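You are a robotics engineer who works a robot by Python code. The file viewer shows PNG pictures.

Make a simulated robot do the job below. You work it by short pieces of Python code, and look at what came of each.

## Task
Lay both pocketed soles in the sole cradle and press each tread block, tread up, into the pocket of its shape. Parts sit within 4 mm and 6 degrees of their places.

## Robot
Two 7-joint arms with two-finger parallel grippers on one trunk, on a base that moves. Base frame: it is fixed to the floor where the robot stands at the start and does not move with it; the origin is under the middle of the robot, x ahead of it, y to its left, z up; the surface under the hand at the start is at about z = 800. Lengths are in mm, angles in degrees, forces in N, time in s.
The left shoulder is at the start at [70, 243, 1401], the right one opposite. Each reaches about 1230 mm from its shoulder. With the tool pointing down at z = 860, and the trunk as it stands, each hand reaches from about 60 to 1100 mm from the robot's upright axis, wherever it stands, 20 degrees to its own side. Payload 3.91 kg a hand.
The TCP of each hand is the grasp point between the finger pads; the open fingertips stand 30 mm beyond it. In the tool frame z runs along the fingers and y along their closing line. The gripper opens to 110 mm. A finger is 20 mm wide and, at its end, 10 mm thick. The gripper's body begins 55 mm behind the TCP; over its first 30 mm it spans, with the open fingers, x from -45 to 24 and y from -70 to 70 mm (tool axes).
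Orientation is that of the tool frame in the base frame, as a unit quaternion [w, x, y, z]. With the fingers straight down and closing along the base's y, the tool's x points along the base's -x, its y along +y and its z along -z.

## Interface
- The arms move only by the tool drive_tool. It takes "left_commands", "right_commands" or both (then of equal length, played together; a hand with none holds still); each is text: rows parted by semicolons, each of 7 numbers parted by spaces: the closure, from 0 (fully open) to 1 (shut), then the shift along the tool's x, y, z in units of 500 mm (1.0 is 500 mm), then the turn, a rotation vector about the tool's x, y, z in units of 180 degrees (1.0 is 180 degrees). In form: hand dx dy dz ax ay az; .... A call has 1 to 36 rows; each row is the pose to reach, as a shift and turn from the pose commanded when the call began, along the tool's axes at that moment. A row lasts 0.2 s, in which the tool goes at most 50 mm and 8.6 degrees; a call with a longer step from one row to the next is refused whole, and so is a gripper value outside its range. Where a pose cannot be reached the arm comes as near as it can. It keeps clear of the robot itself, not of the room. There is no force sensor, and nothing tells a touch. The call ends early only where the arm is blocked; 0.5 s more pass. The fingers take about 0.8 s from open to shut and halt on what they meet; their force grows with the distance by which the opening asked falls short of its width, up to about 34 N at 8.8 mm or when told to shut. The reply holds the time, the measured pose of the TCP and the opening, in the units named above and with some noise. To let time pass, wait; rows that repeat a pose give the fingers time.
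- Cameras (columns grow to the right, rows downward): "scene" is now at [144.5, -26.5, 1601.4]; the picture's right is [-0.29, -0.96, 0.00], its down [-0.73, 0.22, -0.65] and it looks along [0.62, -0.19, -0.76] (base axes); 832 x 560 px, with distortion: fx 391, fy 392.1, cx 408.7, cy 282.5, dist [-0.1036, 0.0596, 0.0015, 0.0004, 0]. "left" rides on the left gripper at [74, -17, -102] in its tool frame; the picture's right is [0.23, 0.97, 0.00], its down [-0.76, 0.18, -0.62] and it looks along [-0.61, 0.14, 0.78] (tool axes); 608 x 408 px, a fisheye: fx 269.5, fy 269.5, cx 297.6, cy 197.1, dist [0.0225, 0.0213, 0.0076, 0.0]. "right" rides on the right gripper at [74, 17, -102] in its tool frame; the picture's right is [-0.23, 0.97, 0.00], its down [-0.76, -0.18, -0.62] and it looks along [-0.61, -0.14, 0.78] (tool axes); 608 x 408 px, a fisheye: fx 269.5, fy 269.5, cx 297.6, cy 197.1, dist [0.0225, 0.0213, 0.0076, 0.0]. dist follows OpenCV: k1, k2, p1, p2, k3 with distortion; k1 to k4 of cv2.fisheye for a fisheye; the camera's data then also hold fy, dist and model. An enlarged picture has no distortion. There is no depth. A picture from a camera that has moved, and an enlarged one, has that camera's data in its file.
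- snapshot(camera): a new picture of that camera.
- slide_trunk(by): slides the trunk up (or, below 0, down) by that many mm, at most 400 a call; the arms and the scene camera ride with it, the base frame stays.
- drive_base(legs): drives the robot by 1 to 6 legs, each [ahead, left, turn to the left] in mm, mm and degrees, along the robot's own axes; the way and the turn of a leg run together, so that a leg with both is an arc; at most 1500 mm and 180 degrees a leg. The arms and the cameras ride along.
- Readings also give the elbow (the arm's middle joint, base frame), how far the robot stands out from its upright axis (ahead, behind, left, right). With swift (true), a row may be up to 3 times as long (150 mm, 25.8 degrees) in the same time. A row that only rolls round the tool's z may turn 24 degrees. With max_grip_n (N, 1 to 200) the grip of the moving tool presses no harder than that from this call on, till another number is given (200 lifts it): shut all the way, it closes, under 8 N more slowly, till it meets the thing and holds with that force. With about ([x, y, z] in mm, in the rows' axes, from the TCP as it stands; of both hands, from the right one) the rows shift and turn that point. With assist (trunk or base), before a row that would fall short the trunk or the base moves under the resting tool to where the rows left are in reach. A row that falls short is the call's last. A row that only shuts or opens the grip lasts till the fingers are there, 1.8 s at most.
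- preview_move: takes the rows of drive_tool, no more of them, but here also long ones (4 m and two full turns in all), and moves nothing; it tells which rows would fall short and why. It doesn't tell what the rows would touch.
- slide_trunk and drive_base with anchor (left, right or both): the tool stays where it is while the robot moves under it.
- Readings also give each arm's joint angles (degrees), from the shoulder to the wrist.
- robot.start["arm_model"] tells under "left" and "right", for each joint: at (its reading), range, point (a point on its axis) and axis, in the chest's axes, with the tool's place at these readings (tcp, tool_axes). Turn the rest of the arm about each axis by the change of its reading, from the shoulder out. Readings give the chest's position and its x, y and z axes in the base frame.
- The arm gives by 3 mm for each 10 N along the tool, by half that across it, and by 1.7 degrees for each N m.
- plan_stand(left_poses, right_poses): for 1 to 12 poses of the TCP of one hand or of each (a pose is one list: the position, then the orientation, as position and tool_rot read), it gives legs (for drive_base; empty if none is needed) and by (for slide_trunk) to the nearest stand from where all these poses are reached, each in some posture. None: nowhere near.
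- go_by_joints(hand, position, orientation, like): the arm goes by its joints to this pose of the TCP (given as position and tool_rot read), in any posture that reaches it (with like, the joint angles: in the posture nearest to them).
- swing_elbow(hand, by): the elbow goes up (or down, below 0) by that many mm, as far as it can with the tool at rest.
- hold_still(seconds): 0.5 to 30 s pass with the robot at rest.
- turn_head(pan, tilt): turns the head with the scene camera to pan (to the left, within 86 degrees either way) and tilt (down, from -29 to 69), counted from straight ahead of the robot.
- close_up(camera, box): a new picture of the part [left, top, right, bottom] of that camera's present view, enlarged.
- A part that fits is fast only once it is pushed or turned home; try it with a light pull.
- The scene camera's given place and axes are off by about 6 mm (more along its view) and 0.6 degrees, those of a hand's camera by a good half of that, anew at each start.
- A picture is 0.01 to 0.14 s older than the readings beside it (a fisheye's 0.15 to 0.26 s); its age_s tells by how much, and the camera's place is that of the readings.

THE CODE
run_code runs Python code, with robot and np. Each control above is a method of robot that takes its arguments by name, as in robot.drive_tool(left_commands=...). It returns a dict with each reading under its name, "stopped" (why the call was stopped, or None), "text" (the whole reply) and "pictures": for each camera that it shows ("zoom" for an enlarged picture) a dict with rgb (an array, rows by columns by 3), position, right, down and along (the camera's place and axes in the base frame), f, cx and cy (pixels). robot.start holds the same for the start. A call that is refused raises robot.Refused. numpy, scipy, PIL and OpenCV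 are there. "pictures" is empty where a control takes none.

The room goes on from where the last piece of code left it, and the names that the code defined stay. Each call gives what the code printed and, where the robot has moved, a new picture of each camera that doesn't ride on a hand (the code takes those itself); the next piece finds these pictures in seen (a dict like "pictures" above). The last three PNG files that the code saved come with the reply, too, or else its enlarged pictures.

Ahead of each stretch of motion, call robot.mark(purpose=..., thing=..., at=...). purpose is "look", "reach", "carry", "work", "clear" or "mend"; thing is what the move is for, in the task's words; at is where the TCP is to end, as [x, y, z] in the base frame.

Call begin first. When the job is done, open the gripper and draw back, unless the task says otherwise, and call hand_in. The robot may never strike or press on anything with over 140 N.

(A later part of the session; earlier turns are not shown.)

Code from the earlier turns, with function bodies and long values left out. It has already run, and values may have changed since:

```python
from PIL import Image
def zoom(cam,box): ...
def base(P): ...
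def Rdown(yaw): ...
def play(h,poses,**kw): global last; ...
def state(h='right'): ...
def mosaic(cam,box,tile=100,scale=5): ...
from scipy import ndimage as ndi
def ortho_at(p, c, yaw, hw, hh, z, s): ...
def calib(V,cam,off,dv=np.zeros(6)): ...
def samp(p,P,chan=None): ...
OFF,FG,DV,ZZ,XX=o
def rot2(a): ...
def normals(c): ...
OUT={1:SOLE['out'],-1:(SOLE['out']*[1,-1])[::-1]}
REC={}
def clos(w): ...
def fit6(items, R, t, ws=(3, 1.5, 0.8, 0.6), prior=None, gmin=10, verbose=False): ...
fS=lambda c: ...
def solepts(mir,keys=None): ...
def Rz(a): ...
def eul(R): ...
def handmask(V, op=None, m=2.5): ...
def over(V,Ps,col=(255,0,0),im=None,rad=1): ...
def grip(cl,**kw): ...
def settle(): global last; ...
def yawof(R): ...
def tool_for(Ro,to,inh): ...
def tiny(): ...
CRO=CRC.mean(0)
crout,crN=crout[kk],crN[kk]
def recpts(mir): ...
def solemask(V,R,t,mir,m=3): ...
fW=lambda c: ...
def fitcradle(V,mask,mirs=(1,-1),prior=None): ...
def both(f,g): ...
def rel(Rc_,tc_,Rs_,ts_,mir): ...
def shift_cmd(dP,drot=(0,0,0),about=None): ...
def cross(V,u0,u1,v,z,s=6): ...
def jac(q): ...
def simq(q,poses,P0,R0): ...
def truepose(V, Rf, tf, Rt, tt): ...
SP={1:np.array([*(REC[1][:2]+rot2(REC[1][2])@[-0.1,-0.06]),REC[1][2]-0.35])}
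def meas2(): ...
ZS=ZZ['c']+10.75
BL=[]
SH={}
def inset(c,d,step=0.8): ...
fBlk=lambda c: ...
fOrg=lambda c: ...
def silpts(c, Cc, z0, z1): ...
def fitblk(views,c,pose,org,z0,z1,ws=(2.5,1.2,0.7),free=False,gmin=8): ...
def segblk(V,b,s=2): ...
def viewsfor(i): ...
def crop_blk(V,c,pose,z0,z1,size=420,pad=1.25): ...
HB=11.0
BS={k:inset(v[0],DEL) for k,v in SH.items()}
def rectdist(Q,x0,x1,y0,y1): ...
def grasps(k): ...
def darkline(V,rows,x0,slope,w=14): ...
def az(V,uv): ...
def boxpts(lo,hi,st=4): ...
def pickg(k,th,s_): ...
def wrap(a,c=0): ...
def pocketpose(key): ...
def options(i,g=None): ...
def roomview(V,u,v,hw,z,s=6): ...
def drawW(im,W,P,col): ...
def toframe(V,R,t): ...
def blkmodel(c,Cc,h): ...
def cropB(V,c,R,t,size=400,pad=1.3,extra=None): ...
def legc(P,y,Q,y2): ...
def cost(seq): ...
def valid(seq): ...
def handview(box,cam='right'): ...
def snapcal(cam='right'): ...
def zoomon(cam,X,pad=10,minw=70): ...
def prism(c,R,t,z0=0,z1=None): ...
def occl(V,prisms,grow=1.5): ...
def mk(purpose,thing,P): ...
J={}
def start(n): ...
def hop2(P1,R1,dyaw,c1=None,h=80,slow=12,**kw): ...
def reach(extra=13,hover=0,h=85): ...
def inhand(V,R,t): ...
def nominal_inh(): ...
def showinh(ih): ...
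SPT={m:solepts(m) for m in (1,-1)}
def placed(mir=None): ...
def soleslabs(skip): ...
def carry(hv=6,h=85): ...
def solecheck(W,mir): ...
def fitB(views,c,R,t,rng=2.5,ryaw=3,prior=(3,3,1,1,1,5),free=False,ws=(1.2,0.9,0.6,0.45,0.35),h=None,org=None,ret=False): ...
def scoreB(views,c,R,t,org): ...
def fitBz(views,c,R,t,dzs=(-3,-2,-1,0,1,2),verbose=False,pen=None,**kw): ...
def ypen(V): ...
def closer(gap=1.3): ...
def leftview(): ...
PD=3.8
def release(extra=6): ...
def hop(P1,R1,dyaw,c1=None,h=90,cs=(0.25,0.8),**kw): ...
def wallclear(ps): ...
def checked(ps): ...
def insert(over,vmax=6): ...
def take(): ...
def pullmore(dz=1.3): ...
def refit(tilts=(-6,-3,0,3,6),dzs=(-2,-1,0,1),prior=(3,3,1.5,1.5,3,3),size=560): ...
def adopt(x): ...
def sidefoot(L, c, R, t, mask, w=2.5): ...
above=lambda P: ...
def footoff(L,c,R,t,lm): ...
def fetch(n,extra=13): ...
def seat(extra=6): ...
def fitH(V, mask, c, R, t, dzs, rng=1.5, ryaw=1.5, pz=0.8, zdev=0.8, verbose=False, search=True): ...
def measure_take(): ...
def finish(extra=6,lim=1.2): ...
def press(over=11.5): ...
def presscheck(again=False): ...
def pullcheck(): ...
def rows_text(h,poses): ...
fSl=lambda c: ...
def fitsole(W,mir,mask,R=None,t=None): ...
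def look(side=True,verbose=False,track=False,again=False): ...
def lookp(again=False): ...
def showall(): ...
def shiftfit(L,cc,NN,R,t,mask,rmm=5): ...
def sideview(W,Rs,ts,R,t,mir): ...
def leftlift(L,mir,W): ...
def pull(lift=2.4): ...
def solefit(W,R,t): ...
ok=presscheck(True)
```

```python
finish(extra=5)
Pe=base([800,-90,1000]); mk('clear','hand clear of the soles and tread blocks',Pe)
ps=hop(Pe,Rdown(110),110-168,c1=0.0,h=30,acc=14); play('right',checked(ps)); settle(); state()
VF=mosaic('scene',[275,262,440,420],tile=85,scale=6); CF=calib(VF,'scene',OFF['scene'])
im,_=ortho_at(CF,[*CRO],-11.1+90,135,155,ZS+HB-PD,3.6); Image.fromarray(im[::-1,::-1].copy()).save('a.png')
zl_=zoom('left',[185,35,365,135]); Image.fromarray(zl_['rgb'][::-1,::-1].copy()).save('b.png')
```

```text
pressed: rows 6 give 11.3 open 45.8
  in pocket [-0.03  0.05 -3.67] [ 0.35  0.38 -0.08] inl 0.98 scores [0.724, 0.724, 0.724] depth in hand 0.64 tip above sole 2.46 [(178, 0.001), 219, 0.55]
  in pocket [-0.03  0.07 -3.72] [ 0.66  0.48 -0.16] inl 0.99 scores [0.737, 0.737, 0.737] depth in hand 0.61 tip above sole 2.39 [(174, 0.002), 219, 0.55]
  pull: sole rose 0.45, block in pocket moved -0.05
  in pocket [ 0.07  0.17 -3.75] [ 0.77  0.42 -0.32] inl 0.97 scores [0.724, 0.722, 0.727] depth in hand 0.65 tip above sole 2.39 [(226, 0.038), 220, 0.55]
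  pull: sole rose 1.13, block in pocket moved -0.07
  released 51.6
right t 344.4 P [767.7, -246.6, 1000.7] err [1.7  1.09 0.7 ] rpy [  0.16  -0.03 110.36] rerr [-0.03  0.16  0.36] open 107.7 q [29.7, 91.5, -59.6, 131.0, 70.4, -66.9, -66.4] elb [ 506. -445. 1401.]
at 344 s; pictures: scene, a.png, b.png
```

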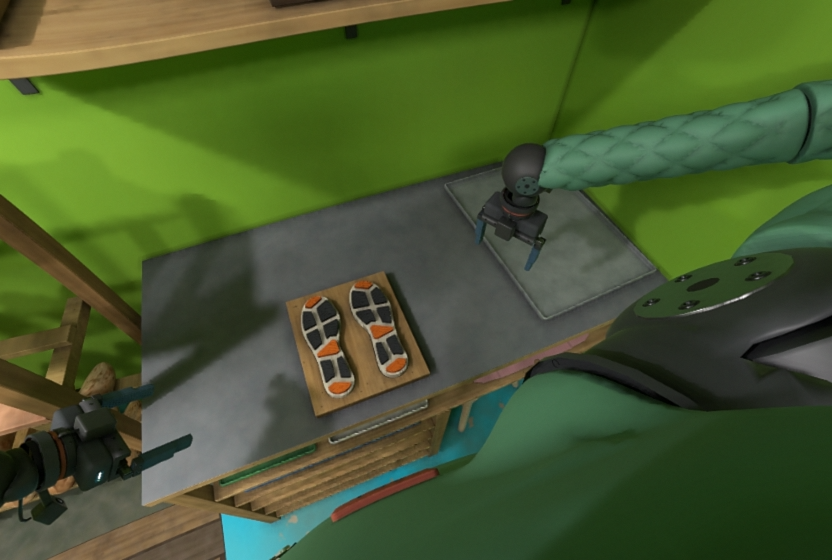

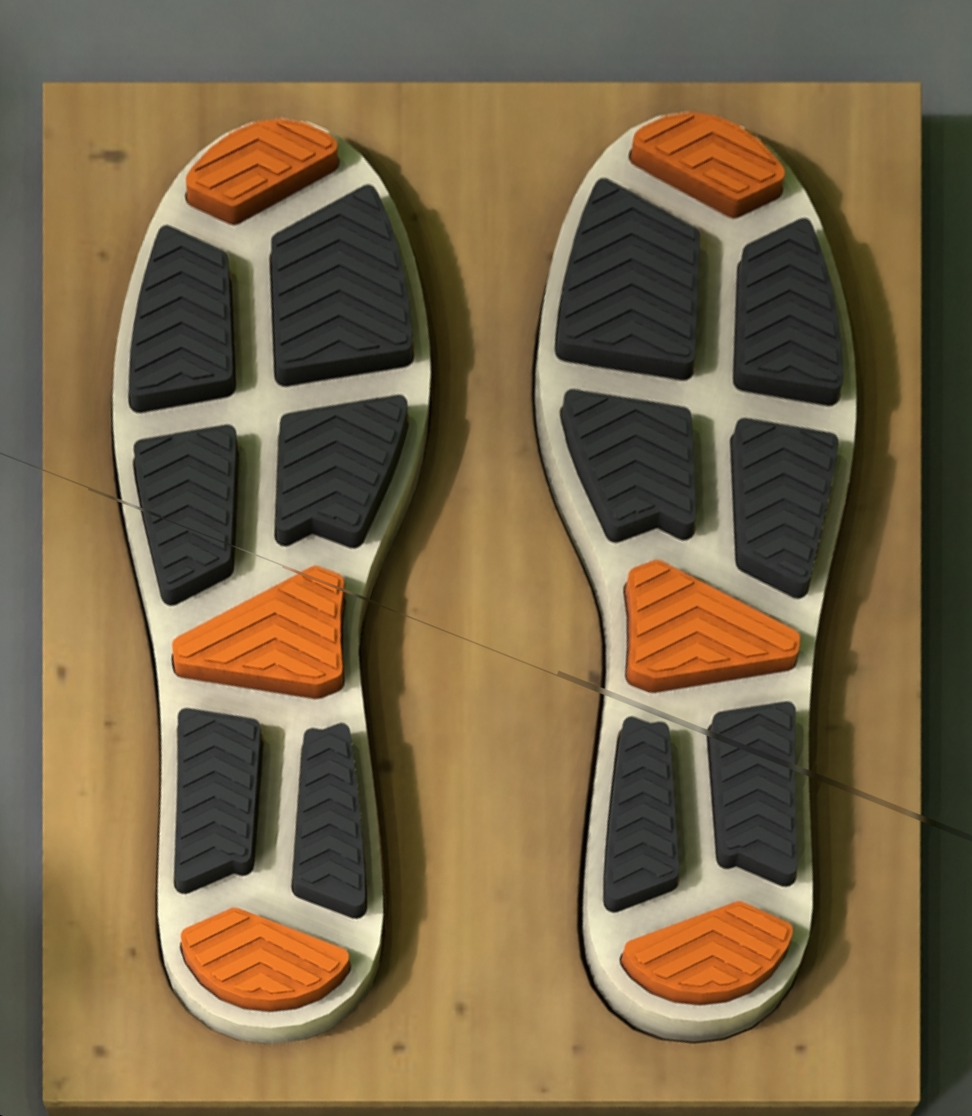

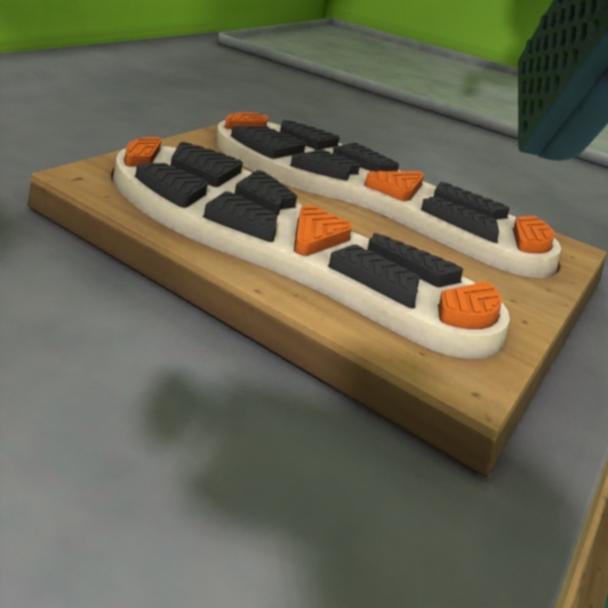

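```python
VL=mosaic('left',[170,30,370,140],tile=70,scale=5); CL=calib(VL,'left',OFF['left']); Vs=[]
slabs=[(OUT[m],Rz(REC[m][2]),np.r_[REC[m][:2],ZS],-11,0) for m in (1,-1)]
for V in (CF,CL):
    Ra,ta,q=fit6([(V,crout-CRO,crN,0,1,fW,occl(V,slabs+placed(),3),1)],np.eye(3),[*CRO,ZZ['c']],ws=(5,3,1.5,0.8,0.6),prior=[3,3,2,.15,.15,.5],gmin=6); print('cradle',ta-[*CRO,ZZ['c']],eul(Ra),q)
    Vs.append(toframe(toframe(V,Ra,ta),np.eye(3),-np.r_[CRO,ZZ['c']]))
for m in (1,-1):
    R0=Rz(REC[m][2]); t0=np.r_[REC[m][:2],ZS]
    R,t,q=fit6([(V,*SPT[m],0,1,fS,occl(V,placed(),1.2),w) for V,w in zip(Vs,(1,.6))],R0,t0,ws=(2.5,1.5,0.8,0.6),prior=[3,3,3,1,1,2],gmin=8)
    print('sole',m,'in recess',(R0.T@(t-t0)).round(2),eul(R0.T@R).round(2),q)
    for b in BL:
        if b['key'][1]!=m: continue
        tp=t+R@np.r_[SH[b['key']][1],-PD]
        Rb,tb,qb=fitB([(Vs[0],lambda P:(P-t)@R[:,2]>4,1)],BS[b['key']],R,tp,rng=1.0,ryaw=1.5,prior=(2,2,.15,.3,.3,3),org=bool(b['org']),ws=(0.6,.45))
        print('   ',b['key'][0],(R.T@(tb-tp)).round(1),round(eul(R.T@Rb)[2],1),'| depth at pull %.1f, sole rose %s'%((b['res'][0][2],round(b['res'][2],1)) if 'res' in b else (-3.6,3)))
state('left'); tiny()
```

```text
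cradle [0.15 0.15 0.18] [-0.01  0.07 -0.04] [(518, 0.05)]
cradle [1.11 5.26 1.94] [-0.42  0.34 -0.31] [(310, 0.049)]
sole 1 in recess [-0.36 -0.32 -0.67] [-0.08 -0.05  0.01] [(648, 0.052), (43, 0.282)]
    Cl [-0.2  0.1  0. ] 0.0 | depth at pull -3.8, sole rose 0.8
    Bl [-0.2 -0.1  0. ] -0.2 | depth at pull -4.0, sole rose 1.4
    H [-0.1 -0.1  0. ] -0.5 | depth at pull -3.6, sole rose 1.6
    Bm [-0.2  0.3  0. ] -0.1 | depth at pull -3.7, sole rose 1.7
    Cm [-0.2  0.4 -0. ] -0.0 | depth at pull -3.6, sole rose 1.3
    Al [-0.2  0.   0. ] -0.1 | depth at pull -3.8, sole rose 0.6
    Am [-0.4  0.6 -0. ] -0.2 | depth at pull -3.6, sole rose 1.7
    T [-0.2  0.1  0. ] -0.3 | depth at pull -3.9, sole rose 0.9
    M [-0.3  0.1  0. ] 0.1 | depth at pull -3.8, sole rose 1.1
sole -1 in recess [ 0.78 -0.38  0.85] [-0.07  0.24  0.15] [(523, 0.059), (64, 0.19)]
    H [-0.3 -0.2  0. ] -0.7 | depth at pull -3.2, sole rose 1.1
    Bm [-0.4 -0.1  0. ] 0.1 | depth at pull -3.6, sole rose 3
    Cm [-0.3  0.4 -0. ] -1.4 | depth at pull -3.8, sole rose 1.9
    T [-0.1 -0.   0. ] 0.1 | depth at pull -3.7, sole rose 1.7
    Al [-0.1 -0.1  0. ] 0.7 | depth at pull -3.9, sole rose 1.5
    Bl [-0.2  1.   0. ] 0.3 | depth at pull -4.1, sole rose 1.1
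    M [-0.5 -0.2  0. ] -0.2 | depth at pull -3.8, sole rose 1.6
    Am [-0.1  0.1  0. ] -1.1 | depth at pull -3.8, sole rose 1.8
    Cl [-0.6  0.6 -0. ] -0.5 | depth at pull -3.5, sole rose 0.9
left t 344.4 P [788.2, 450.5, 1012.1] err [-1.1 -1.  -0.2] rpy [ -0.39 -47.93 -73.72] rerr [-0.03 -0.04 -0.06] open 110.2 q [54.0, 75.8, -90.4, 136.5, 71.5, -25.9, -18.3] elb [ 312. 1088. 1305.]
at 344 s; pictures: t.png
```

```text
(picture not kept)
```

Request:
hand_in()

```text
Handed in.
```

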